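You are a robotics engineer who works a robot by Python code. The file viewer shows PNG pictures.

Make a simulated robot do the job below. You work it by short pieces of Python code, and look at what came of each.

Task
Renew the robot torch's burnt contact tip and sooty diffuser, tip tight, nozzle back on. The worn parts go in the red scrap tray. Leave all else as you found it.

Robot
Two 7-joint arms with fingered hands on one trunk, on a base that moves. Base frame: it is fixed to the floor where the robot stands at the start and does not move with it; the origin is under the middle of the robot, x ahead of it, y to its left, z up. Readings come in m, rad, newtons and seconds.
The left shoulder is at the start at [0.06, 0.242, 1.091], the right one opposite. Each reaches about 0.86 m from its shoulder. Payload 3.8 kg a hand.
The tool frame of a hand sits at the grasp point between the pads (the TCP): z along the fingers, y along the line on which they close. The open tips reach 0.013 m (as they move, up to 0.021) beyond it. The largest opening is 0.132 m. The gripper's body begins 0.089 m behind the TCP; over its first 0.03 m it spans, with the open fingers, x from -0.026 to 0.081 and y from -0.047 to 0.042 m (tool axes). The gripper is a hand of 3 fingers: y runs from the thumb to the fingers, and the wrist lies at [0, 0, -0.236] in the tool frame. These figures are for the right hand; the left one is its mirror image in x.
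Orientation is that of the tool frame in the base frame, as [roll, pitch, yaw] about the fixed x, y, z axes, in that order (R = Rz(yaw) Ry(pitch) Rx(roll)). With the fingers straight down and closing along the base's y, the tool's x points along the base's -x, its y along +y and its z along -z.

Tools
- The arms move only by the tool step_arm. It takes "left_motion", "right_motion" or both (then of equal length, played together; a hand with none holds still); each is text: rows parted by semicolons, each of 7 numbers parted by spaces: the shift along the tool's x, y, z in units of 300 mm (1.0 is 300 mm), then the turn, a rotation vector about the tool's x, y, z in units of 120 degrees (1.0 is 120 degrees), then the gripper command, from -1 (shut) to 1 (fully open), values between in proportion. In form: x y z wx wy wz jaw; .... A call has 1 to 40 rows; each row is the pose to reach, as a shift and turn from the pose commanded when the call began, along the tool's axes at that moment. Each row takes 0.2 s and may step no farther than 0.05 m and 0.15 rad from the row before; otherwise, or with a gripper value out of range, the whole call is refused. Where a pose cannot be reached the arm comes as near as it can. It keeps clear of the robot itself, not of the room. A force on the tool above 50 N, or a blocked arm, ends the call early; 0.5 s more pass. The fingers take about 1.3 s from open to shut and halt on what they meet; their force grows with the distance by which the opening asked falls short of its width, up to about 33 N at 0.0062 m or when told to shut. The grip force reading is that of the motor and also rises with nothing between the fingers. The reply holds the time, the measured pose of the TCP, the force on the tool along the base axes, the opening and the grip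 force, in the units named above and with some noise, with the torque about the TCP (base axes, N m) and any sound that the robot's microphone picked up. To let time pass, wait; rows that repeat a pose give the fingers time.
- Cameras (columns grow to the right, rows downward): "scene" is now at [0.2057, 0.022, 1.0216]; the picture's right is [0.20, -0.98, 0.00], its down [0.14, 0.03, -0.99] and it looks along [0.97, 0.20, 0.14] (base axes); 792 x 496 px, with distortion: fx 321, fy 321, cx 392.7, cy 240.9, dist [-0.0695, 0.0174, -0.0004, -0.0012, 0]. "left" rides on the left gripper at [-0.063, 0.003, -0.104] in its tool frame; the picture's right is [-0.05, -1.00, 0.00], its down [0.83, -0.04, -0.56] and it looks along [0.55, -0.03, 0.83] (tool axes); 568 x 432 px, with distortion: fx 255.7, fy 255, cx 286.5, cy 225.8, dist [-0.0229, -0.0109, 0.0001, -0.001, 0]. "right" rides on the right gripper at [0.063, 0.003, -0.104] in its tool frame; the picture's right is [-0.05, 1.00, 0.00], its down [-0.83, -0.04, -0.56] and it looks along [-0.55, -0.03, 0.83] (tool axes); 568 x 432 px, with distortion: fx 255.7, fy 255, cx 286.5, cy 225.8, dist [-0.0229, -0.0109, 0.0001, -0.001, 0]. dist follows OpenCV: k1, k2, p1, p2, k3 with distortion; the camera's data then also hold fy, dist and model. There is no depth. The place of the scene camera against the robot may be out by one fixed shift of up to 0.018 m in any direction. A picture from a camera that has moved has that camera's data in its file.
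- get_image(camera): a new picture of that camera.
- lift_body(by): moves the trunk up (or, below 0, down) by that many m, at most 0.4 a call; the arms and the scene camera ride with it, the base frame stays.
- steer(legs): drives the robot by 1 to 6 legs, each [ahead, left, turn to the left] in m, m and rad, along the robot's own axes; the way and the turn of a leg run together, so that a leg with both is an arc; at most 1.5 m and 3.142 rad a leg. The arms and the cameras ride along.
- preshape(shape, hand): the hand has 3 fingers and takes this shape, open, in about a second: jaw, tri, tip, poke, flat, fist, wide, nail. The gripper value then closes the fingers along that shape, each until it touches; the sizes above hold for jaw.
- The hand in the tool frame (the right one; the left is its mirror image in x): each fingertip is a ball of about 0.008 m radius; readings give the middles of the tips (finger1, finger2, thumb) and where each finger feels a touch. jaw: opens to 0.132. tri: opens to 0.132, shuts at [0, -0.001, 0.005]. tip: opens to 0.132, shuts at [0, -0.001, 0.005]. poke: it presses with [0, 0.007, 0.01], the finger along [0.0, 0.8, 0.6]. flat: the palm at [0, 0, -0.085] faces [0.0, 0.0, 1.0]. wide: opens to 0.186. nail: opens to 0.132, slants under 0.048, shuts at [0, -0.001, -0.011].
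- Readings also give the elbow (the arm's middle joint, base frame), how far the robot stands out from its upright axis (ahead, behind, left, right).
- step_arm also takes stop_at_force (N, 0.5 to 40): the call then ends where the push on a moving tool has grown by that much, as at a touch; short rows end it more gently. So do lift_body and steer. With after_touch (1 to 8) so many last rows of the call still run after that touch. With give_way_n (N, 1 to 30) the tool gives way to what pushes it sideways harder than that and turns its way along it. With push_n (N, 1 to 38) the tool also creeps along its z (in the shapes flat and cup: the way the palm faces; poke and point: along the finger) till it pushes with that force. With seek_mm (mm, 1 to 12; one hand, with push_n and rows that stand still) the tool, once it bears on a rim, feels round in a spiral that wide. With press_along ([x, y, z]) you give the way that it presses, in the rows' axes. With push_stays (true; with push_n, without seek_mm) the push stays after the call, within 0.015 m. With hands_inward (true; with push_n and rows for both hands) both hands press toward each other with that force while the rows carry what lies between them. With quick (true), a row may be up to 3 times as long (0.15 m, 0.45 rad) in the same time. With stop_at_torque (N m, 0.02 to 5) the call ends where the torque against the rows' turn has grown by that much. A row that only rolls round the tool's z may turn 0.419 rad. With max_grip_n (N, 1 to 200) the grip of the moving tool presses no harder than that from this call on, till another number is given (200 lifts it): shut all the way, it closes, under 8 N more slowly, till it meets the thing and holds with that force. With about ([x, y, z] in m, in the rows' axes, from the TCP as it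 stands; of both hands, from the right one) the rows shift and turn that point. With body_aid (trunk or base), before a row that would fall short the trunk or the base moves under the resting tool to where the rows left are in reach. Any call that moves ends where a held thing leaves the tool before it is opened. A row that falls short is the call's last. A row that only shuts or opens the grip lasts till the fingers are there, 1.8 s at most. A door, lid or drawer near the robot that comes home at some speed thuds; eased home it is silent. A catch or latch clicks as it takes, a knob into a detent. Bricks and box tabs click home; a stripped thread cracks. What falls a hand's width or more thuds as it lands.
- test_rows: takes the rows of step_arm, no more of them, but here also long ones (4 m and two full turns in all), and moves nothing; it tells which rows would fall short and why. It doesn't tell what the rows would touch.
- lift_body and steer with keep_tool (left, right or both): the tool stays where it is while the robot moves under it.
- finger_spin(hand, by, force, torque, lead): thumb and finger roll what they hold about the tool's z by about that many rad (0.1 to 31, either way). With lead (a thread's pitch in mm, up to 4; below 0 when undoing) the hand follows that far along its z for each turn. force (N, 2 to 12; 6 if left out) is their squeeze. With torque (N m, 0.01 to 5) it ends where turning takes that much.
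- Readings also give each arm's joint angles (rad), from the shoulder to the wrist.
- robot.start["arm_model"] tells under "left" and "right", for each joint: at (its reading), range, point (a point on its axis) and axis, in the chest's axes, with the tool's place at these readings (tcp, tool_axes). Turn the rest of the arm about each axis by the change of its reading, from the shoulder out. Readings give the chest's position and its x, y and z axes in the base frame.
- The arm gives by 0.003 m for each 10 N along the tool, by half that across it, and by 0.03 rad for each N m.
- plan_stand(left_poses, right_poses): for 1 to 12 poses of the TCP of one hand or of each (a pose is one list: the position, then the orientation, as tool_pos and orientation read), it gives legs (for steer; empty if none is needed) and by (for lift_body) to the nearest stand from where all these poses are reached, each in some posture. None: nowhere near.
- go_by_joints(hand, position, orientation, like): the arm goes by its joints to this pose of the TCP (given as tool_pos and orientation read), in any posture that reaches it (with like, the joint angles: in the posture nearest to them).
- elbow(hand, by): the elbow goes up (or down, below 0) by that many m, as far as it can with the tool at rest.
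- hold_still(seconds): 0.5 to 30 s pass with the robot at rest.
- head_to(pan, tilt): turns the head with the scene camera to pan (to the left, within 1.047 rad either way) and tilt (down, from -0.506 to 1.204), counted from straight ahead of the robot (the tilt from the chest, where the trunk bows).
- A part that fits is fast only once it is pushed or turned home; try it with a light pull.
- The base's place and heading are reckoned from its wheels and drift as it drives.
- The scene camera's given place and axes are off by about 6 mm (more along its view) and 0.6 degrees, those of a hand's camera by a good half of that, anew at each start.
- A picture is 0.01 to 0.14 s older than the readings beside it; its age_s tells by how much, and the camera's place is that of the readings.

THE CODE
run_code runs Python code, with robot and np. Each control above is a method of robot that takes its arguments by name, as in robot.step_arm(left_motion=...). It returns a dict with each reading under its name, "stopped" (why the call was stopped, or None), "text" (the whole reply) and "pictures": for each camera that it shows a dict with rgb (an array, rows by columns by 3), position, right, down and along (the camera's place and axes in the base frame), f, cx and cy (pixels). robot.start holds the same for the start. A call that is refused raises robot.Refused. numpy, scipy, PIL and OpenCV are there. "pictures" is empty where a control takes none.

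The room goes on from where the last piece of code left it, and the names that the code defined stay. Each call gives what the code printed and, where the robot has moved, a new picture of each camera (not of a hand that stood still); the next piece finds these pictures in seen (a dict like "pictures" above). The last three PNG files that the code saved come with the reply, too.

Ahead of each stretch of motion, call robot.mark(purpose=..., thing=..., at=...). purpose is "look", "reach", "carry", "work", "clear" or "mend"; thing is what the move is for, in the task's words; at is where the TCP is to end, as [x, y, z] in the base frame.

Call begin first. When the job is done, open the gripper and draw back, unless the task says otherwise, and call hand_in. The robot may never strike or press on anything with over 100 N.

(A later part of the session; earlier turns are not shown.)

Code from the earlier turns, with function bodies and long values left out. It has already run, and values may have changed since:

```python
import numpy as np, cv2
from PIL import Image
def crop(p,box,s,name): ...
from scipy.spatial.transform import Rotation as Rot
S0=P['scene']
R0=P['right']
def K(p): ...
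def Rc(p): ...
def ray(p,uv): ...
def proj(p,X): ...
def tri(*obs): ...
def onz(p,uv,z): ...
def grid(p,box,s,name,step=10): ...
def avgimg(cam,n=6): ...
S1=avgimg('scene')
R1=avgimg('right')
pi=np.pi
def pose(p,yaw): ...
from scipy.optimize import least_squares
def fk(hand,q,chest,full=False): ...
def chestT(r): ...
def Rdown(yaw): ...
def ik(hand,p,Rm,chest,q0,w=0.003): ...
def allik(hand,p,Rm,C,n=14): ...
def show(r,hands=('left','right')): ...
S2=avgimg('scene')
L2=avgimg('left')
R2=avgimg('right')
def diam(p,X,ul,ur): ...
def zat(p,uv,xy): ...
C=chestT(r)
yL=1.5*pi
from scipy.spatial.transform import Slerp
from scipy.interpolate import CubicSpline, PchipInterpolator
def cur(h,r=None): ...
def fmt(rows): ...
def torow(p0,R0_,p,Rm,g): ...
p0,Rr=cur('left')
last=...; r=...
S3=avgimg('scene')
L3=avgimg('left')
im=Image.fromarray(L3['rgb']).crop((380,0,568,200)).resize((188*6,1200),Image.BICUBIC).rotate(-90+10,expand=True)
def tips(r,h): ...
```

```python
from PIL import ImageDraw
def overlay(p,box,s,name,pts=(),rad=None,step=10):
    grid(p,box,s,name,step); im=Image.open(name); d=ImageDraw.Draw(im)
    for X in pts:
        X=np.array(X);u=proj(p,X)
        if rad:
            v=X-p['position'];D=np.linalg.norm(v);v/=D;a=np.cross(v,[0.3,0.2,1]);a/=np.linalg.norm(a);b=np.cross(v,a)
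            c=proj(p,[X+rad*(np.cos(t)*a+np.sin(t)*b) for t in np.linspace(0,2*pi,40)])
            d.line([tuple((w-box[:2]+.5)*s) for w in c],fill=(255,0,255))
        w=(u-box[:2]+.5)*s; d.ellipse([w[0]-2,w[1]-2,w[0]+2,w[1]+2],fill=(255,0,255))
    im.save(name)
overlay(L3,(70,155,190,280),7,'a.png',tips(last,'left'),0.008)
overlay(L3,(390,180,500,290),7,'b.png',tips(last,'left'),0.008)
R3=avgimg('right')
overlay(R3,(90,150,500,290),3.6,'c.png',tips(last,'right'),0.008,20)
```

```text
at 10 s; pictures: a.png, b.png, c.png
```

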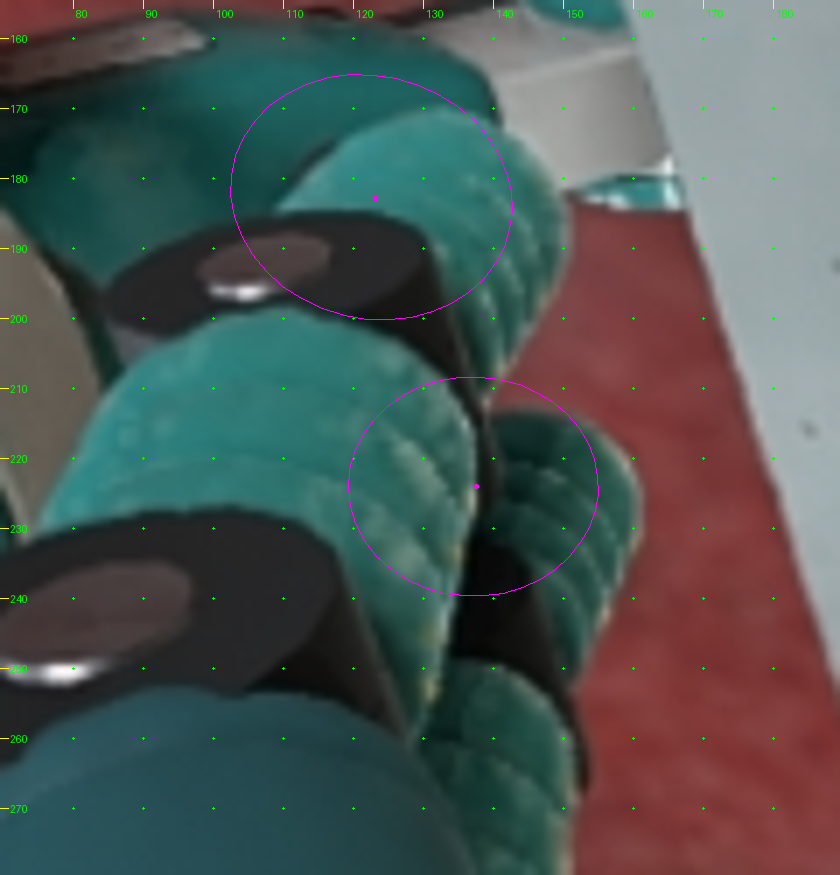

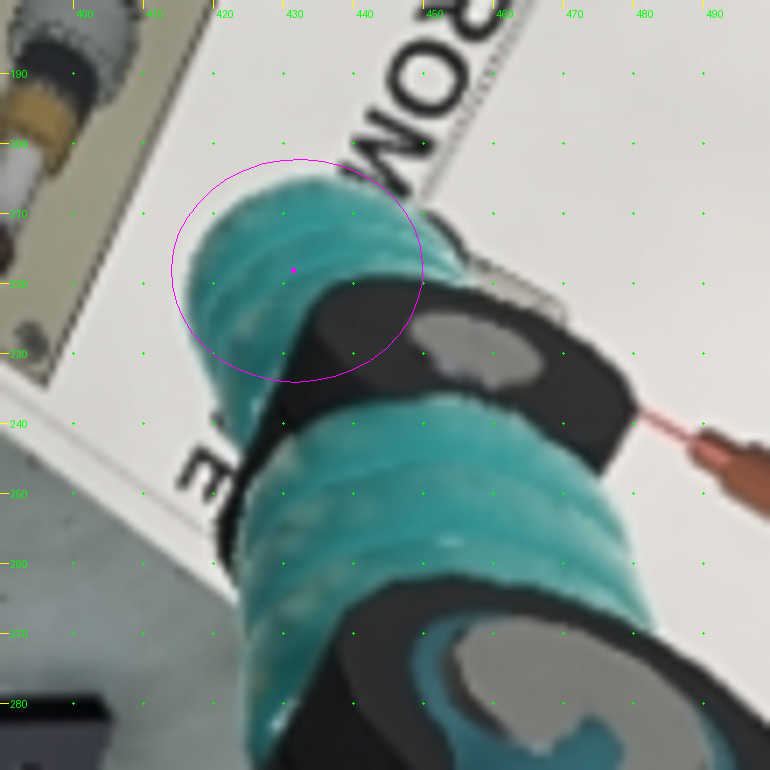

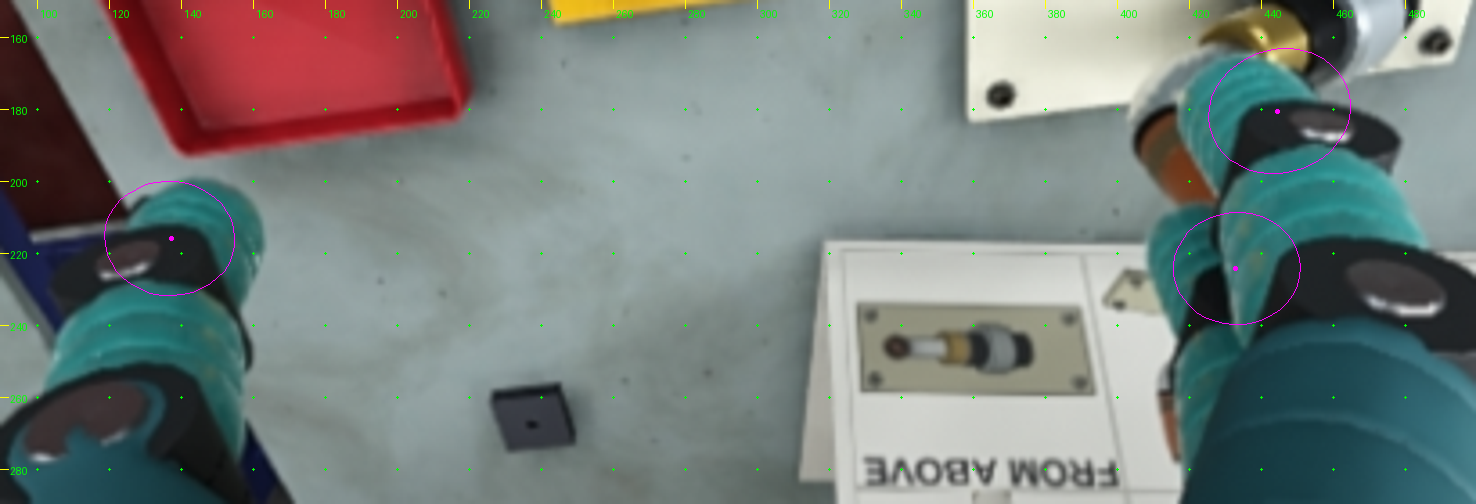

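```python
def camname(p):
    return p['cam']
for p in (S0,S1,S2,S3): p['cam']='scene'
for p in (R0,R1,R2,R3): p['cam']='right'
for p in (L2,L3): p['cam']='left'
for p in (S0,S1,R0,R1): p['old']=True
OBS=[]
def add(p,**kw):
    for k,v in kw.items(): OBS.append((p,k,np.array(v,float),0.6))
add(S1,dt=(442.1,221.4),tt=(393.2,226.2),FL=(369.2,257.6),FR=(473.8,253.2),BL=(368.3,234.8),BR=(458.8,231.8),nt=(239.8,36),b1=(282,234.5),b2=(294.2,214.5))
add(R1,dt=(302.1,214.5),tt=(331.3,209.3),FL=(343.7,188.2),FR=(284.2,195.5),BL=(344,216.2),BR=(288.4,222.5),b1=(396.5,207.8),b2=(393.2,237.8))
add(S0,nt=(347.3,288.6))
add(S2,nt=(342.3,97),dt=(651,392.5),tt=(566.8,396.8),FL=(537,463.2),FR=(728,467.5),BL=(508.7,392))
add(L2,nt=(532.3,15.7),dt=(546.6,75.4),tt=(514.6,74.2),FL=(485,92.2),FR=(543,93),BL=(496.7,52.8),BR=(555.6,55.7),b1=(438.5,56))
add(R2,dt=(255.2,140.2),tt=(289.7,133.8),FL=(304.3,109),FR=(235.3,119.6),BL=(307.9,146.8),BR=(243.8,156.3),b2=(367.8,176.2))
add(L3,nt=(288.2,234.2),dt=(258.1,266.6),tt=(255.5,241.6),FL=(238,223.6),FR=(245.8,269.3),BL=(272.3,222.3),BR=(276,268.3),b1=(263.6,169.2),b2=(311,167.5))
KN=[] # known points
def nomtips(r,h):
    p,Rm=cur(h,r);sx=1 if h=='right' else -1
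    return [p+Rm@np.array(t) for t in ([0.012*sx,0.074,0.005],[-0.012*sx,0.074,0.005],[0,-0.075,0.004])]
tl=nomtips(last,'left');tr=nomtips(last,'right')
KN+=[(L3,tl[0],(131,187.5),2),(L3,tl[1],(143.5,228.5),2),(L3,tl[2],(434,221),2),(S3,tl[2],(308.8,50),1.5)]
KN+=[(R3,tr[0],(436,182),2),(R3,tr[1],(426,221.5),2),(R3,tr[2],(144.5,215),2)]
CAL=np.zeros(24)
def cal(p,c=None):
    c=CAL if c is None else c
    i={'scene':0,'left':6,'right':12}[p['cam']]
    Rm=Rc(p);pos=np.array(p['position'])+Rm@c[i:i+3];Rm=Rm@Rot.from_rotvec(c[i+3:i+6]).as_matrix()
    if p['cam']=='scene': pos=pos+c[18:21]
    if p.get('old'):
        Z=Rot.from_rotvec([0,0,c[23]]).as_matrix();pos=Z@pos+[c[21],c[22],0];Rm=Z@Rm
    q=dict(p);q.update(position=pos,right=Rm[:,0],down=Rm[:,1],along=Rm[:,2]);return q
sig=np.r_[[.004,.004,.006],[.007]*3,[.0025,.0025,.003],[.005]*3,[.0025,.0025,.003],[.005]*3,[.008]*3,.003,.003,.004]
def bundle():
    global CAL,PT
    names=sorted(set(o[1] for o in OBS))
    X0=[tri(*[(cal(o[0]),o[2]) for o in OBS if o[1]==n])[0] for n in names]
    def f(x):
        c=x[:24];X=dict(zip(names,x[24:].reshape(-1,3)));res=[c/sig];cc={}
        for p,n,uv,s in OBS:
            if id(p) not in cc: cc[id(p)]=cal(p,c)
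            res.append((proj(cc[id(p)],X[n])-uv)/s)
        for p,Xk,uv,s in KN: res.append((proj(cal(p,c),Xk)-uv)/s)
        return np.concatenate(res)
    s=least_squares(f,np.r_[CAL,np.ravel(X0)],x_scale=0.001,loss='soft_l1',f_scale=2)
    CAL=s.x[:24];PT=dict(zip(names,s.x[24:].reshape(-1,3)))
    cov=np.sqrt(np.diag(np.linalg.inv(s.jac.T@s.jac)))[24:].reshape(-1,3)
    print('rms',np.sqrt(np.mean(s.fun**2)).round(2),'max',np.abs(s.fun).max().round(1));print((CAL*1000).round(1))
    for n,cv in zip(names,cov): print(n,PT[n].round(4),(cv*1000).round(1))
    print('known res',s.fun[-2*len(KN):].round(1))
bundle()
```

```text
rms 0.45 max 2.2
[ 1.5  0.1 -1.1  4.2 -1.1 -0.4 -1.5 -2.  -2.6  1.1 -0.1  3.6  0.1  0.1
 -6.7 -4.  -1.1  2.9  2.3 -5.2  3.6  2.3 -0.8  0.2]
BL [0.5704 0.0227 0.8122] [1.  1.1 1.7]
BR [ 0.5802 -0.0873  0.8119] [1.2 1.5 1.8]
FL [0.5105 0.0175 0.8119] [0.9 1.1 1.7]
FR [ 0.5201 -0.0921  0.812 ] [1.1 1.5 1.7]
b1 [0.5559 0.1217 0.8179] [0.8 0.9 1.7]
b2 [0.6272 0.1278 0.8175] [1.  0.9 1.8]
dt [ 0.5474 -0.0608  0.8378] [1.  1.4 1.6]
nt [0.5891 0.1498 1.0242] [0.6 0.8 1. ]
tt [ 0.5424 -0.0067  0.8338] [1.  1.2 1.6]
known res [-0.  -0.2  0.2  0.2 -0.6  0.5  0.7 -1.   0.6 -0.9 -0.4 -0.1 -0.   0.4]
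at 10 s; pictures: none, as the robot has not moved
```

```python
G={'left':1.0,'right':1.0}
def gw(w): return float(np.clip(w/0.066-1,-1,1))
def avgpose(h,n=5):
    ps=[];Rs=[]
    for i in range(n):
        q=robot.get_image(camera=h)
        if h+'_tool_pos' not in q: return cur(h)
        a,b=cur(h,q);ps.append(a);Rs.append(b)
    return np.mean(ps,0),Rot.from_matrix(Rs).mean().as_matrix()
def plan(h,wps,v=0.03,w=0.12,n=None,start=None,ease=True):
    """wps: list of (pos, R or yaw, grip). smooth path through them."""
    p0,Rs=start if start is not None else cur(h)
    Ps=[p0]+[np.array(a[0],float) for a in wps]
    Rl=[Rs]+[Rdown(a[1]) if np.isscalar(a[1]) else a[1] for a in wps]
    gs=[G[h]]+[a[2] for a in wps]
    d=[max(np.linalg.norm(Ps[i+1]-Ps[i])/v,np.linalg.norm(Rot.from_matrix(Rl[i].T@Rl[i+1]).as_rotvec())/w,0.3) for i in range(len(wps))]
    s=np.r_[0,np.cumsum(d)]
    N=n or int(np.ceil(s[-1]*(1.25 if ease else 1)))
    u=np.arange(1,N+1)/N
    if ease: u=0.5*u+0.5*(3*u**2-2*u**3)
    u=np.clip(u*s[-1],0,s[-1])
    pp=PchipInterpolator(s,np.array(Ps))(u); rr=Slerp(s,Rot.from_matrix(Rl))(u).as_matrix(); gg=np.interp(u,s,gs)
    return [torow(p0,Rs,pp[i],rr[i],gg[i]) for i in range(N)]
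def run(left=None,right=None,quiet=False,**kw):
    global last
    a={}
    if left is not None: a['left_motion']=fmt(left)
    if right is not None: a['right_motion']=fmt(right)
    r=robot.step_arm(**a,**kw); last=r
    if left is not None: G['left']=left[-1][6]
    if right is not None: G['right']=right[-1][6]
    if not quiet: show(r,[h for h,x in (('left',left),('right',right)) if x is not None])
    return r
def test(left=None,right=None):
    a={}
    if left is not None: a['left_motion']=fmt(left)
    if right is not None: a['right_motion']=fmt(right)
    t=robot.test_rows(**a)['text'];print(t);return 'every row is in reach' in t
rows=plan('left',[((0.591,0.158,1.05),yL,gw(0.08)),((0.591,0.150,1.02),yL,gw(0.06)),((0.591,0.150,0.99),yL,gw(0.05))],v=0.02)
if test(left=rows):
    robot.mark(purpose="reach", thing="torch nozzle", at=[0.591,0.150,0.99])
    r=run(left=rows)
    S4=avgimg('scene');L4=avgimg('left');S4['cam']='scene';L4['cam']='left'
    overlay(cal(S4),(240,20,440,240),5,'a.png',tips(last,'left'),0.008)
    overlay(cal(L4),(170,130,400,330),5,'b.png',list(tips(last,'left'))+[PT['nt']],0.008)
```

```text
every row is in reach
left fingertips at the last pose, as now bent (base frame): [[0.517, 0.162, 0.986], [0.517, 0.138, 0.986], [0.666, 0.149, 0.986]]
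t 12.0 stopped: None
left pos [0.5901, 0.1497, 0.99] ori [3.136, -0.001, -1.571] F [0.6, 0.0, 1.3] T [0.01, 0.01, 0.01] w 0.0486 ff 0.1 q [2.311, 1.016, -1.545, 1.876, -1.168, 1.463, 1.309]
  > left joints allow a turn about the tool's z of: [4.363, -2.094]
chest [0.1759, 0.0692, 1.1018] base [0.1413, 0.0692, 0.001]
at 12 s; pictures: scene, left, a.png, b.png
```

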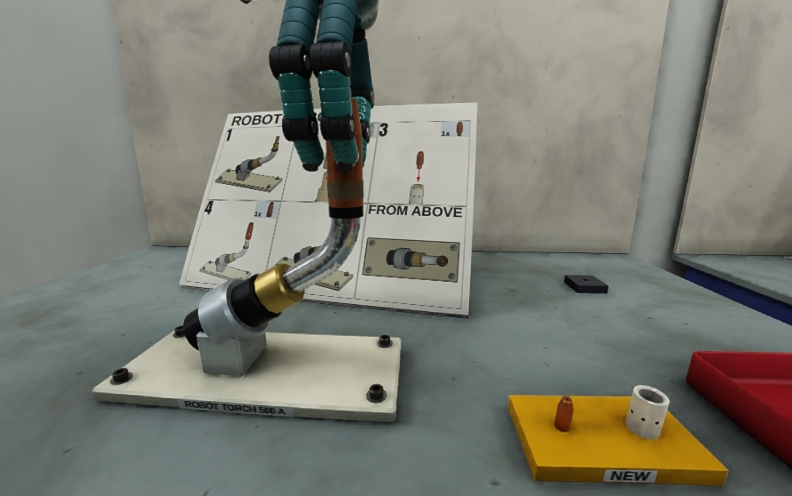

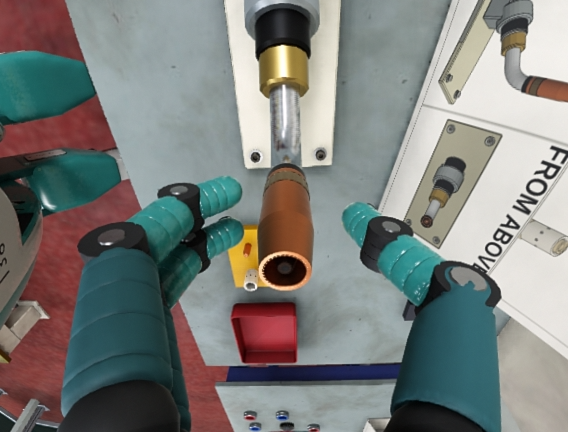

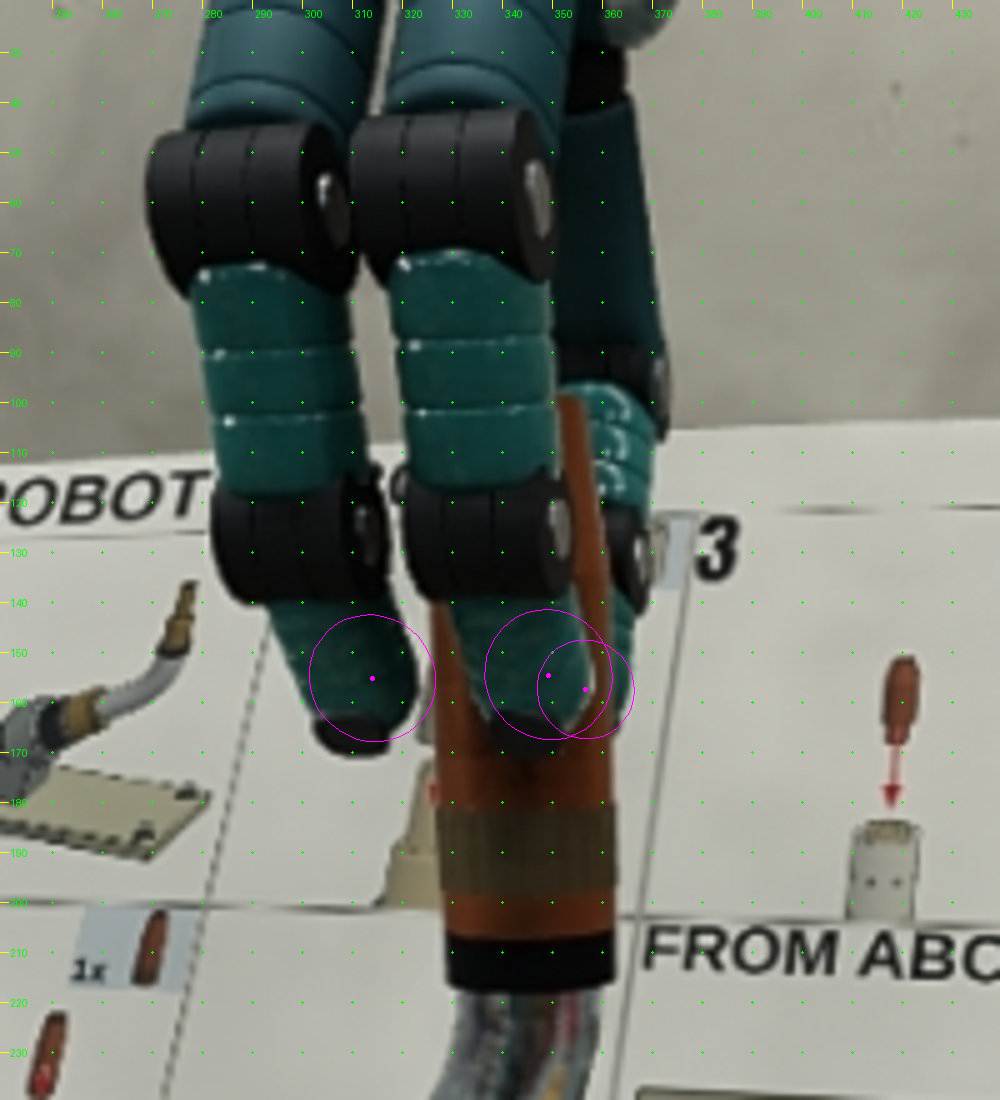

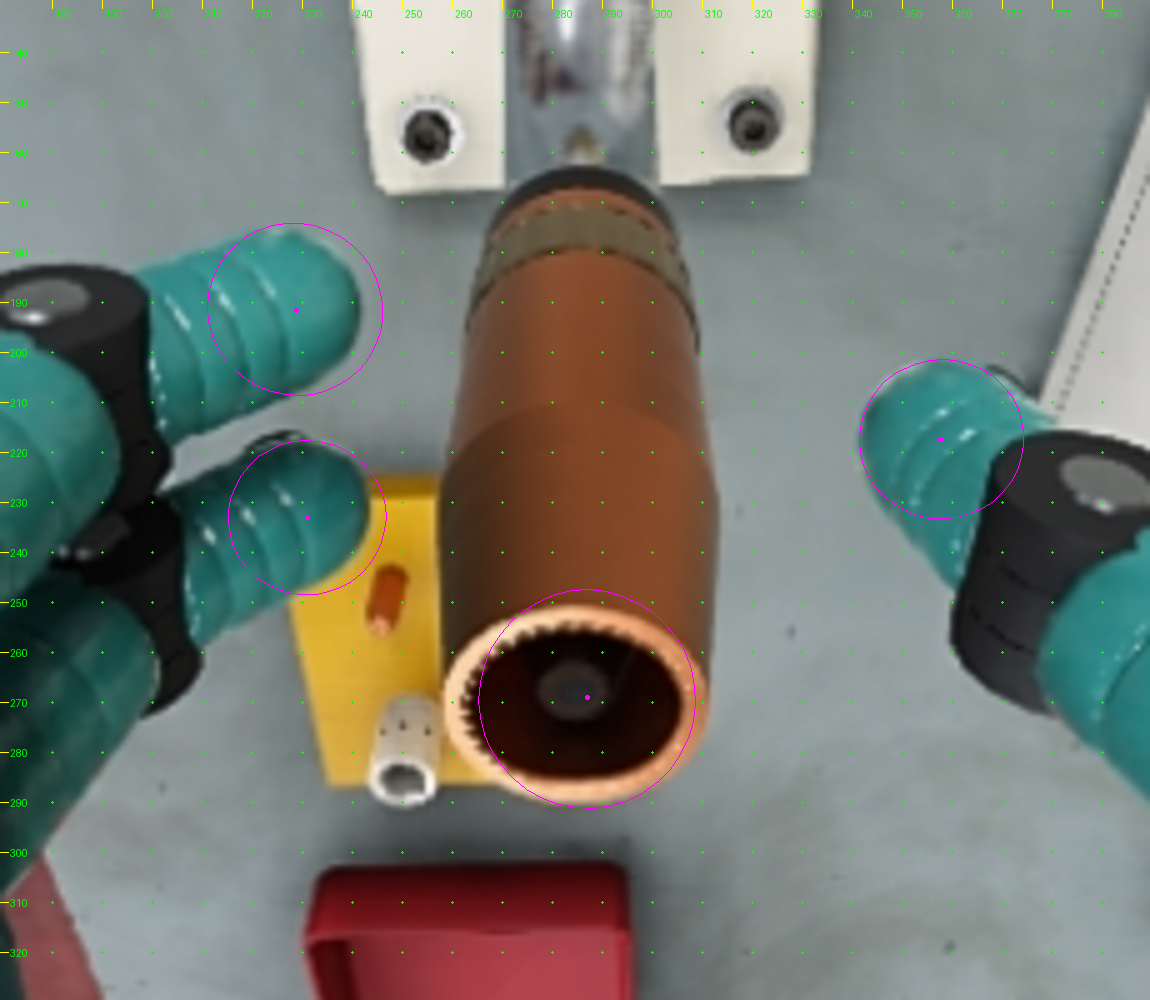

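```python
for p in (S2,S3,S4): print(p['position'],p['along'],proj(cal(p),PT['nt']))
def still(g,n=1): return [[0,0,0,0,0,0,g]]*n
def rel(h,ds,g=None,rots=None):
    """rows from base-frame shifts"""
    p0,Rm=cur(h); g=G[h] if g is None else g
    out=[]
    for i,d in enumerate(ds):
        gi=g[i] if isinstance(g,(list,np.ndarray)) else g
        out.append(list(Rm.T@np.array(d,float)/0.3)+[0,0,(rots[i] if rots is not None else 0)/(2*pi/3)]+[gi])
    return out
robot.mark(purpose="reach", thing="torch nozzle", at=[0.591,0.150,0.99])
r=run(left=still(-1)); print(r['left_fingertips'])
NOZ_POSE=cur('left')
robot.mark(purpose="work", thing="torch nozzle", at=[0.591,0.150,1.01])
r=run(left=rel('left',[(0,0,z) for z in np.arange(1,9)*0.0025]),stop_at_force=28); print(r['left_fingertips'])
```

```text
[0.3566 0.0863 0.9768] [ 0.9582  0.1432 -0.2476] [342.42591304  97.01000614]
[0.3566 0.0863 0.9773] [ 0.9582  0.1433 -0.2475] [342.48829738  97.82473446]
[0.3568 0.0863 0.9786] [ 0.9582  0.1433 -0.2475] [342.45246315  99.73865391]
t 14.1 stopped: None
left pos [0.5911, 0.1503, 0.9901] ori [3.137, -0.002, -1.572] F [1.2, 1.0, -0.6] T [0.0, 0.07, -0.04] w 0.0178 ff 22.7 q [2.309, 1.016, -1.545, 1.876, -1.168, 1.463, 1.307]
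  > left_touch: [[-0.0063, 0.0109, 0.0047], [0.0089, 0.0122, 0.0048], [0.0014, -0.0112, 0.0022]]
  > left joints allow a turn about the tool's z of: [4.363, -2.094]
chest [0.1761, 0.0693, 1.1018] base [0.1413, 0.0692, 0.001]
[[-0.012, 0.0137, 0.0049], [0.0118, 0.0165, 0.0047], [-0.0005, -0.0162, 0.0027]]
t 16.2 stopped: None
left pos [0.5901, 0.1487, 1.01] ori [3.137, -0.002, -1.573] F [0.1, -0.2, -0.7] T [0.03, -0.03, 0.04] w 0.017 ff 33.6 q [2.337, 1.018, -1.524, 1.848, -1.136, 1.503, 1.297]
  > left_touch: [[-0.0068, 0.0108, 0.0049], [0.0089, 0.0117, 0.0053], [-0.0008, -0.0101, 0.0037]]
  > left joints allow a turn about the tool's z of: [4.363, -2.094]
  > heard: pop
chest [0.176, 0.0692, 1.1018] base [0.1414, 0.0692, 0.001]
[[-0.012, 0.0137, 0.0049], [0.0118, 0.0165, 0.0047], [0.0002, -0.0164, 0.0034]]
at 16 s; pictures: scene, left
```

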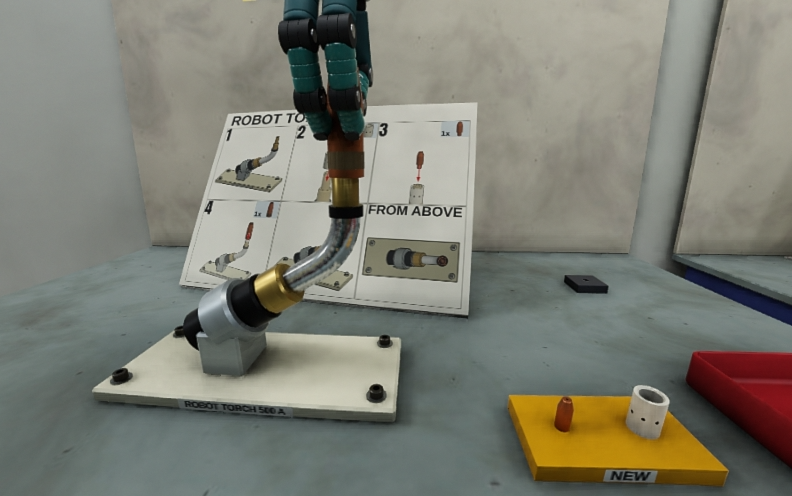

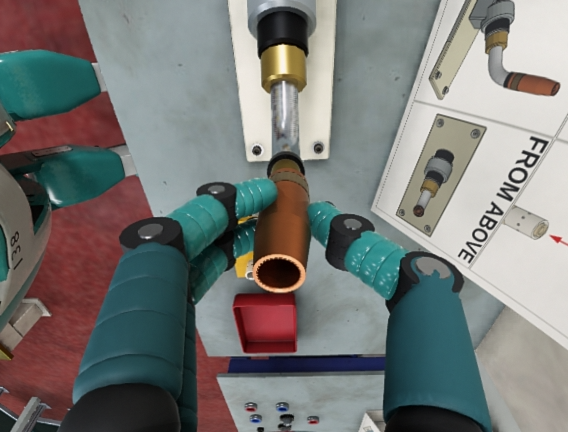

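```python
q=robot.get_image(camera='left'); print(q.keys())
for i in range(3):
    q=robot.get_image(camera='left'); print(q.get('left_tool_pos'),q.get('left_orientation'),q['pictures']['left']['position'],q['pictures']['left']['along'])
Rpark=Rot.from_rotvec([-np.radians(15),0,0]).as_matrix()@Rdown(yL); print(Rpark[:,2])
p0,Rl=cur('left')
rows=plan('left',[(p0+[0,0,0.03],Rl,-1),(p0+[0,0,0.062],Rl,-1),((0.585,0.185,1.088),Rl,-1),((0.555,0.31,1.025),Rpark,-1)],v=0.025)
print(len(rows))
if test(left=rows):
    robot.mark(purpose="carry", thing="torch nozzle", at=[0.555,0.31,1.025])
    r=run(left=rows)
    def snap(cam,n=6):
        p=avgimg(cam,n);p['cam']=cam;return p
    S5=snap('scene');L5=snap('left')
    grid(S5,(305,85,385,230),8,'a.png')
    grid(L5,(250,230,380,380),8,'b.png')
```

```text
dict_keys(['stopped', 'text', 'taken', 'pictures'])
None None [0.5881 0.2113 1.1135] [ 0.0221 -0.5544 -0.8319]
None None [0.5881 0.2113 1.1135] [ 0.0221 -0.5544 -0.8319]
None None [0.5881 0.2113 1.1135] [ 0.0221 -0.5544 -0.8319]
[-1.22464680e-16 -2.58819045e-01 -9.65925826e-01]
13
every row is in reach
left fingertips at the last pose, as now bent (base frame): [[0.541, 0.321, 1.018], [0.539, 0.298, 1.024], [0.571, 0.31, 1.023]]
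t 19.2 stopped: None
left pos [0.5561, 0.31, 1.026] ori [3.141, -0.259, -1.572] F [-0.8, 0.0, -1.1] T [-0.01, -0.01, 0.0] w 0.017 ff 32.9 q [2.213, 1.676, -1.459, 2.066, -1.005, 1.445, 0.871]
  > left_touch: [[-0.0067, 0.011, 0.0052], [0.009, 0.0115, 0.0049], [0.0001, -0.0101, 0.0028]]
  > left joints allow a turn about the tool's z of: [3.84, -2.094]
chest [0.1755, 0.0694, 1.1012] base [0.1413, 0.0692, 0.001]
at 19 s; pictures: scene, left, a.png, b.png
```

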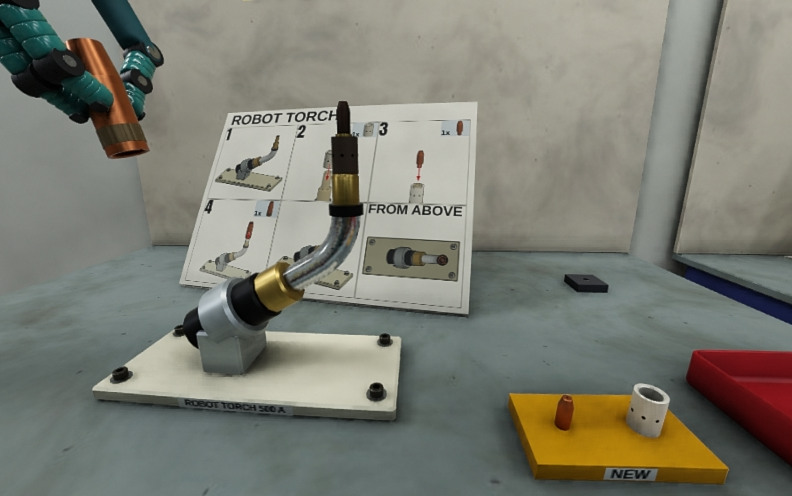

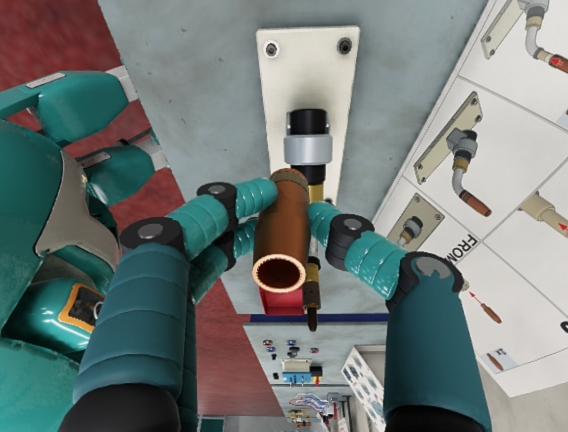

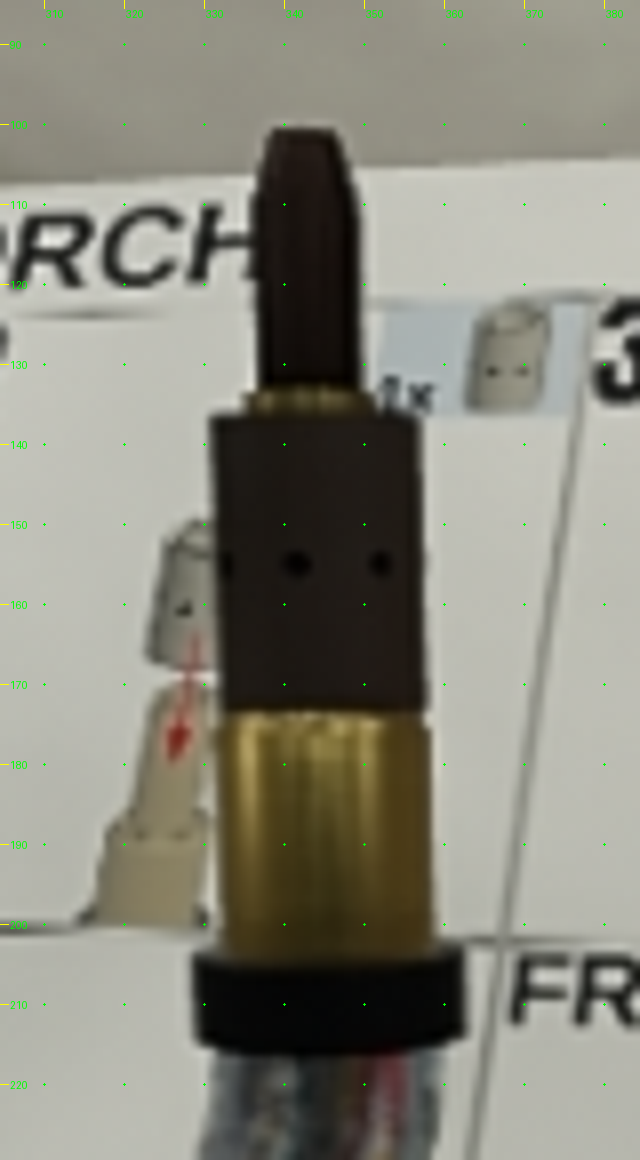

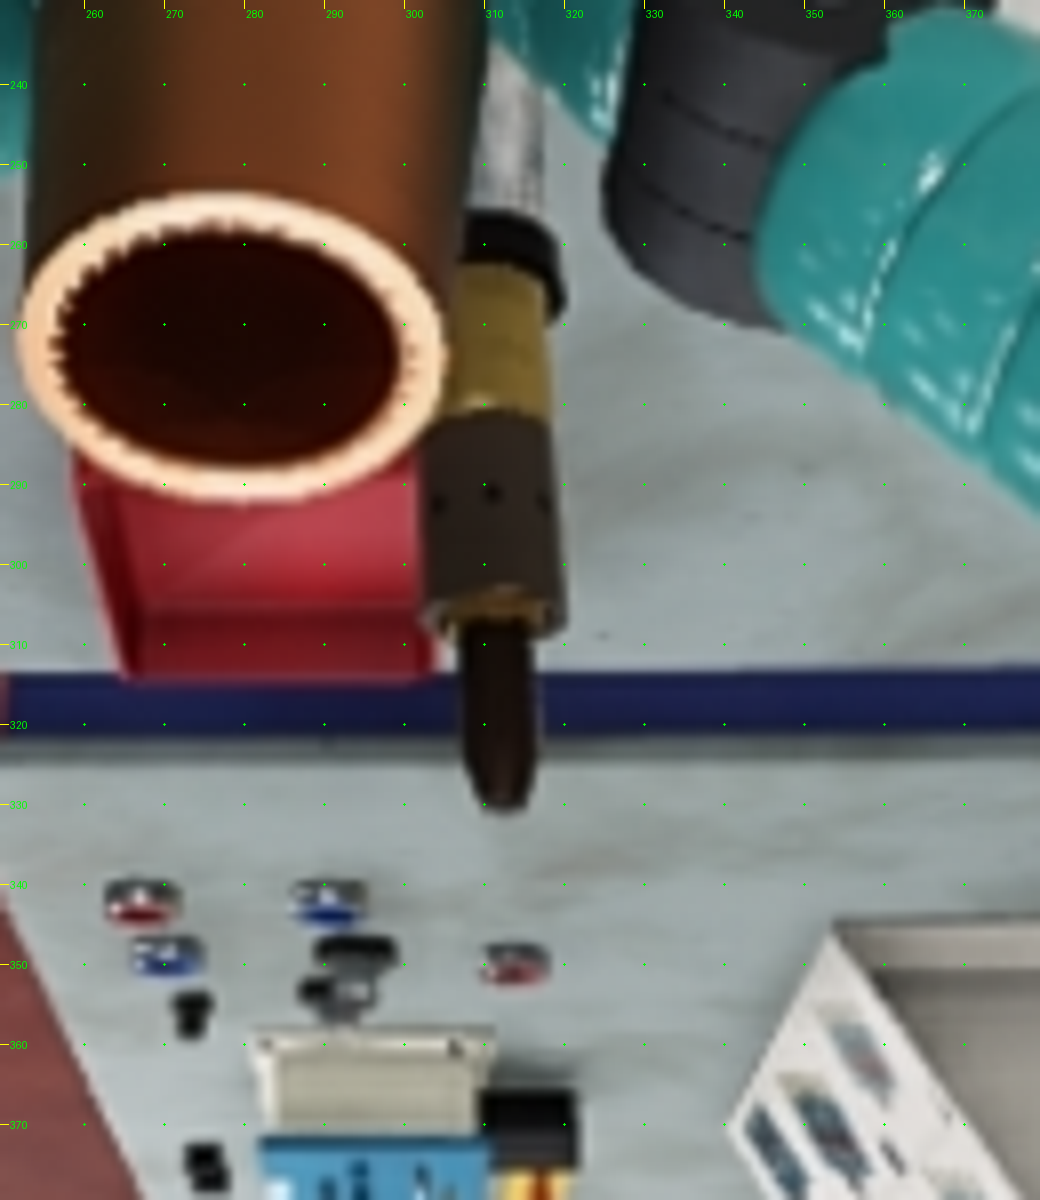

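```python
add(L4,nt=(284.8,270.2),dt=(250.1,285.6),tt=(245.5,254.5),BR=(None or 0,0)) ; OBS.pop()
add(L4,b1=(255,157),b2=(320.3,154))
add(S5,ot=(342.4,101.2),od=(343.8,136.8)); add(L5,ot=(312.2,329.5),od=(311.4,306))
add(S3,nt=(342.3,97.7))
bundle()
c5=cal(S5)
for n,v in [('tip top',(342.4,101)),('taper',(342.7,111)),('holder top',(343.2,133)),('diff top',(343.8,136.6)),('diff bot',(344.8,173.2)),('seat',(345.5,203.3))]: print(n,zat(c5,v,PT['nt'][:2]))
X=PT['nt']*[1,1,0]
print('tip d',diam(c5,X+[0,0,1.01],(336.4,120),(349.6,120)),'holder',diam(c5,X+[0,0,1.0],(335,135.5),(351.8,135.5)),'diff',diam(c5,X+[0,0,.985],(331.4,155),(357.4,155)),'brass',diam(c5,X+[0,0,.96],(332,190),(358.6,190)))
robot.mark(purpose="reach", thing="burnt contact tip", at=[0.589,0.150,1.06])
r=robot.preshape(shape='tip',hand='right'); last=r; show(r,['right']); print(r['right_fingertips'])
```

```text
rms 0.49 max 2.3
[ 1.5  0.6 -1.   4.2 -0.6  0.2 -0.9 -2.3 -3.   0.  -2.5  5.3  0.1  0.3
 -6.8 -1.5 -1.8  3.6  1.6 -5.4  4.   2.5 -0.6  0.2]
BL [0.5695 0.0225 0.8121] [0.9 0.9 1.5]
BR [ 0.579  -0.0874  0.8119] [1.1 1.3 1.6]
FL [0.5095 0.0173 0.8119] [0.9 0.9 1.5]
FR [ 0.519  -0.0921  0.812 ] [1.  1.4 1.5]
b1 [0.5549 0.1214 0.818 ] [0.7 0.7 1.4]
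b2 [0.6264 0.1276 0.8173] [0.8 0.7 1.5]
dt [ 0.5461 -0.0608  0.838 ] [0.9 1.2 1.4]
nt [0.5887 0.1495 1.0243] [0.5 0.6 0.8]
od [0.5881 0.1492 0.9976] [0.9 0.8 0.8]
ot [0.5876 0.1493 1.0217] [0.9 0.8 0.8]
tt [ 0.5412 -0.0068  0.8339] [0.8 1.  1.4]
known res [-0.   0.2  0.3  0.4 -1.   0.5  0.5 -0.9  0.5 -0.8 -0.4 -0.   0.1  0.6]
tip top [0.5887 0.1496 1.0221]
taper [0.5887 0.1496 1.0154]
holder top [0.5887 0.1497 1.0005]
diff top [0.5888 0.1494 0.998 ]
diff bot [0.5887 0.1495 0.9721]
seat [0.5887 0.1497 0.95  ]
tip d 0.009278633783973061 holder 0.011916410825392985 diff 0.018655612129999895 brass 0.01952908282711001
t 20.1 stopped: None
right pos [0.506, -0.0096, 1.1302] ori [3.14, -0.003, 3.138] F [0.7, 0.1, -0.7] T [0.03, -0.02, 0.0] w 0.1318 ff 0.1 q [2.18, 0.918, -0.831, 1.899, 2.1, -2.009, 0.094]
  > left_touch: [[-0.0072, 0.0108, 0.005], [0.0092, 0.0118, 0.0048], [0.0, -0.011, 0.0029]]
chest [0.1755, 0.0694, 1.1012] base [0.1413, 0.0692, 0.001]
[[0.0113, 0.0739, 0.0053], [-0.0124, 0.0742, 0.0043], [-0.0001, -0.0752, 0.0046]]
at 20 s; pictures: scene
```

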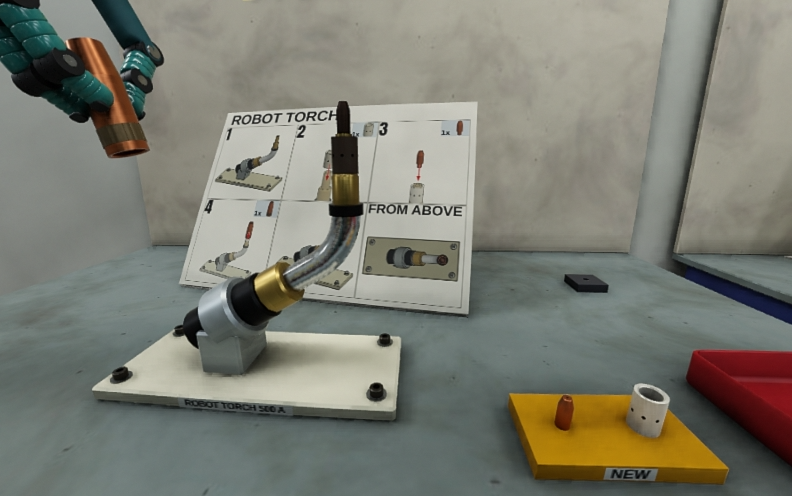

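```python
AX=np.array([0.5884,0.1495]); yR=pi+0.29
rows=plan('right',[((0.575,0.125,1.075),yR,gw(0.05)),((*AX,1.042),yR,gw(0.028))],v=0.025)
print(len(rows))
if test(right=rows):
    robot.mark(purpose="reach", thing="burnt contact tip", at=[*AX,1.042])
    r=run(right=rows); print(r['right_fingertips'])
    S6=snap('scene');R6=snap('right');L6=snap('left')
    overlay(cal(S6),(270,20,420,220),6,'a.png',list(tips(last,'right'))+[PT['ot']],0.008)
    overlay(cal(R6),(200,140,380,300),6,'b.png',list(tips(last,'right'))+[PT['ot']],0.008)
    overlay(cal(L6),(260,270,380,400),8,'c.png',list(tips(last,'right'))+[PT['ot']],0.008)
```

```text
11
every row is in reach
right fingertips at the last pose, as now bent (base frame): [[0.555, 0.216, 1.036], [0.578, 0.223, 1.036], [0.61, 0.077, 1.038]]
t 22.7 stopped: None
right pos [0.5882, 0.1491, 1.0415] ori [-3.138, -0.001, -2.852] F [1.0, -0.4, -0.7] T [0.0, -0.02, -0.01] w 0.0292 ff 13.6 q [2.342, 0.525, -1.307, 1.421, 1.939, -1.681, -0.426]
  > left_touch: [[-0.0072, 0.0113, 0.0044], [0.0087, 0.0125, 0.0052], [0.0004, -0.0109, 0.0023]]
  > right joints allow a turn about the tool's z of: [3.84, -2.618]
chest [0.1777, 0.0688, 1.0994] base [0.1414, 0.0692, 0.001]
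[[0.0123, 0.0216, 0.0037], [-0.0121, 0.0209, 0.0041], [0.0003, -0.0213, 0.0028]]
at 23 s; pictures: scene, right, a.png, b.png, c.png
```

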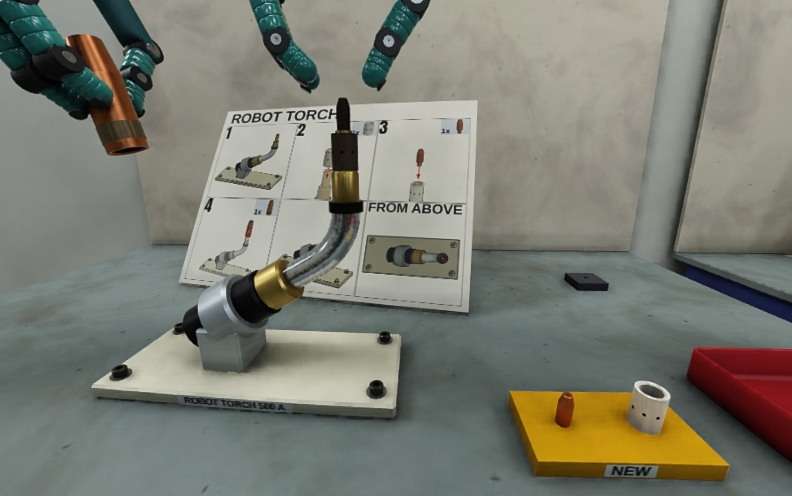

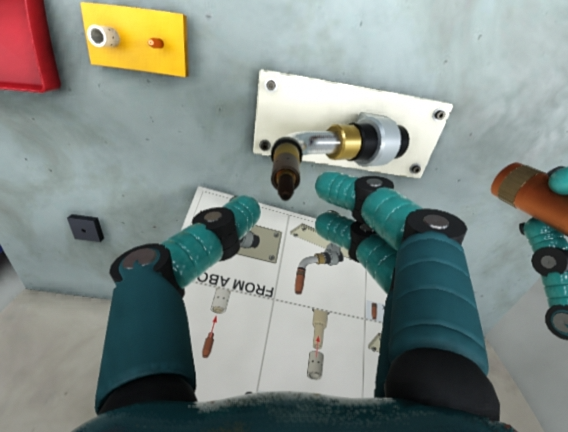

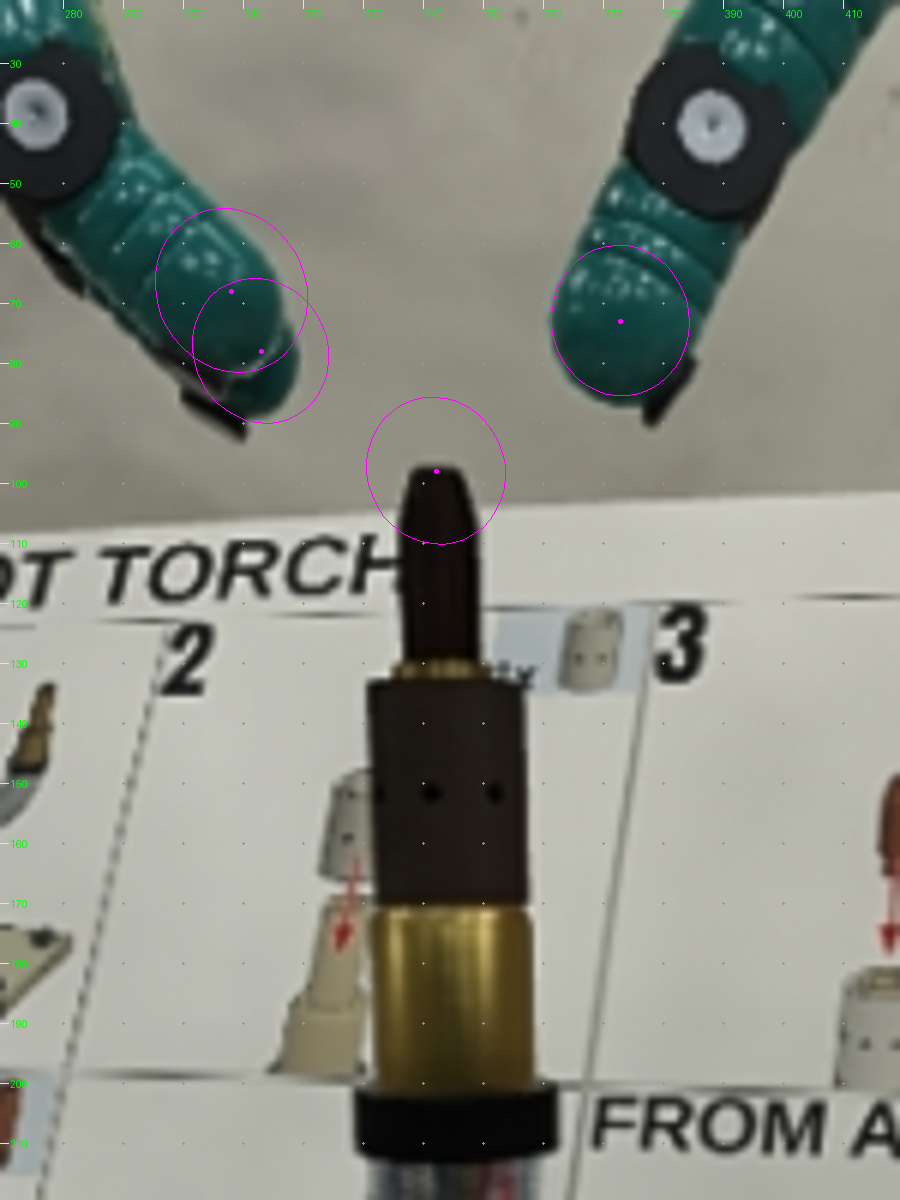

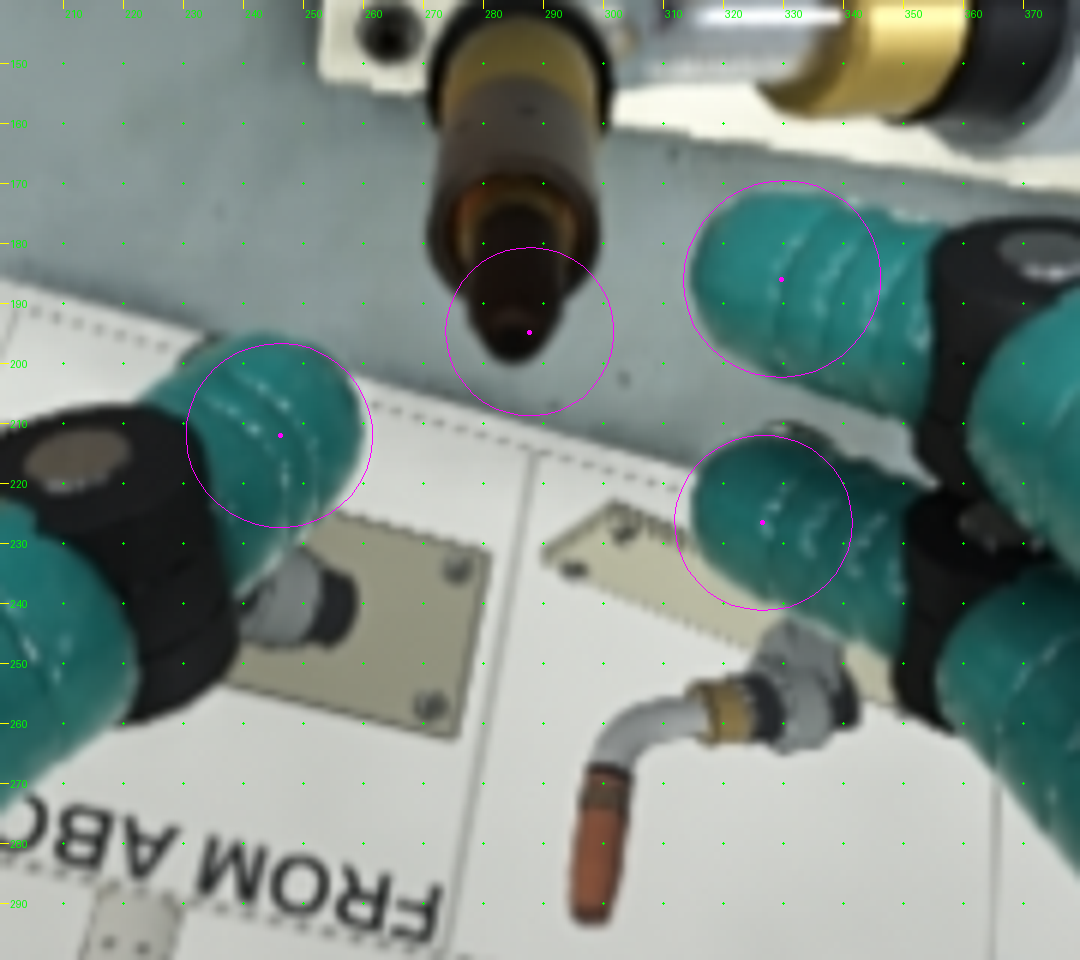

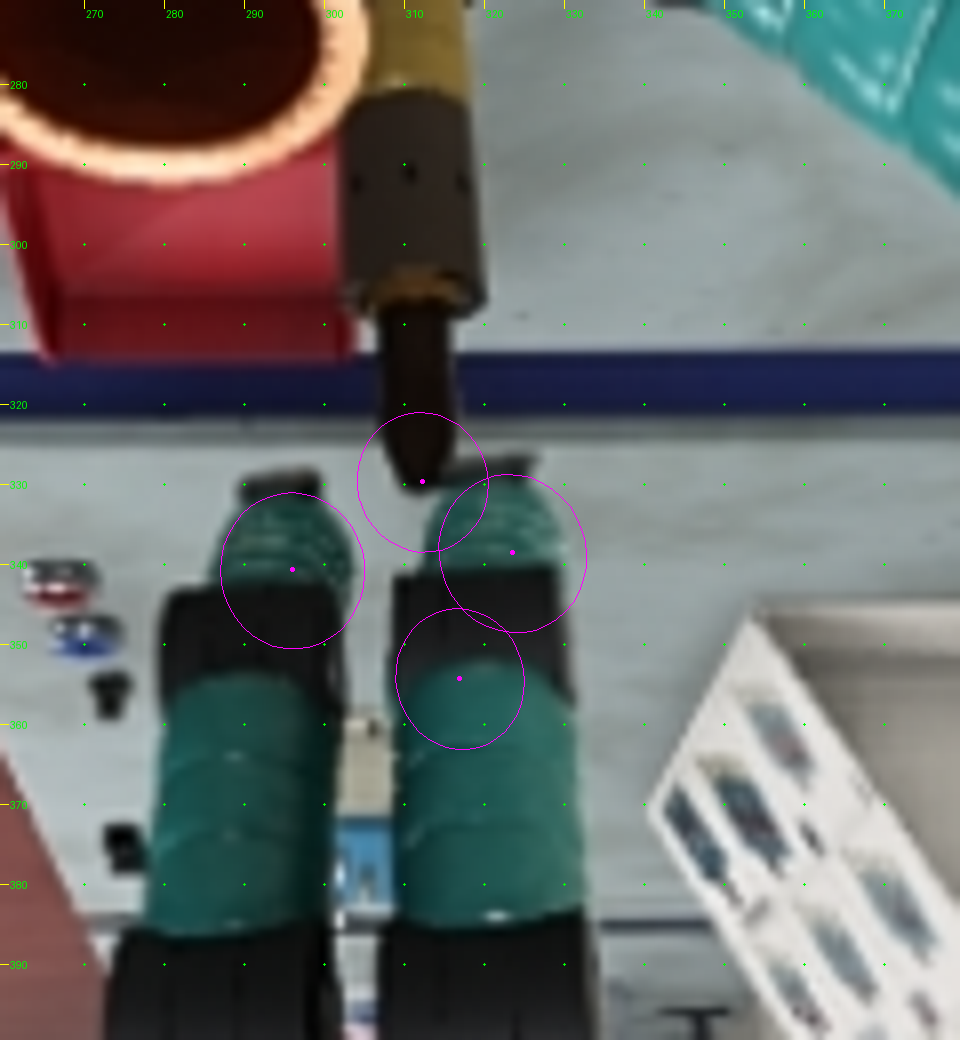

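```python
def trel(ds,g,rots=None):
    out=[]
    for i,d in enumerate(ds):
        gi=g[i] if isinstance(g,(list,np.ndarray)) else g
        out.append(list(np.array(d,float)/0.3)+[0,0,(rots[i] if rots is not None else 0)/(2*pi/3)]+[gi])
    return out
robot.mark(purpose="reach", thing="burnt contact tip", at=[0.589,0.1475,1.0145])
r=run(right=trel([(0,-0.001,0.008),(0,-0.002,0.018),(0,-0.0022,0.025),(0,-0.0022,0.027)],[gw(0.026),gw(0.024),gw(0.022),gw(0.02)]))
r=run(right=still(-1,2),max_grip_n=10); print(r['right_fingertips'])
S7=snap('scene');R7=snap('right');L7=snap('left')
overlay(cal(S7),(290,60,400,180),9,'a.png',list(tips(last,'right')),0.008)
overlay(cal(R7),(230,160,350,270),9,'b.png',list(tips(last,'right')),0.008)
overlay(cal(L7),(270,280,360,370),10,'c.png',list(tips(last,'right')),0.008)
```

```text
t 23.9 stopped: None
right pos [0.59, 0.1473, 1.0142] ori [-3.138, 0.0, -2.852] F [0.2, 0.0, 0.2] T [0.02, 0.02, 0.03] w 0.0203 ff 0.1 q [2.295, 0.532, -1.323, 1.47, 1.899, -1.641, -0.407]
  > left_touch: [[-0.0067, 0.0115, 0.0056], [0.0089, 0.0122, 0.005], [-0.0002, -0.0111, 0.0033]]
  > right joints allow a turn about the tool's z of: [3.84, -2.618]
chest [0.1777, 0.0689, 1.0994] base [0.1413, 0.0692, 0.001]
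t 25.4 stopped: None
right pos [0.5892, 0.1449, 1.0141] ori [-3.136, 0.0, -2.853] F [0.5, -3.6, -0.2] T [-0.02, -0.01, -0.03] w 0.0008 ff 9.9 q [2.293, 0.534, -1.325, 1.471, 1.899, -1.641, -0.407]
  > left_touch: [[-0.0069, 0.0104, 0.0051], [0.0087, 0.0123, 0.0048], [0.0007, -0.0104, 0.0033]]
  > right_touch: [[0.0044, 0.0034, 0.0017], [-0.005, 0.0031, 0.0026], [-0.0005, -0.0011, 0.0023]]
  > right joints allow a turn about the tool's z of: [3.84, -2.618]
chest [0.178, 0.0683, 1.0994] base [0.1414, 0.0691, 0.001]
[[0.0121, 0.0031, 0.0024], [-0.0116, 0.0027, 0.0025], [0.0001, -0.0084, 0.0026]]
at 25 s; pictures: scene, right, a.png, b.png, c.png
```

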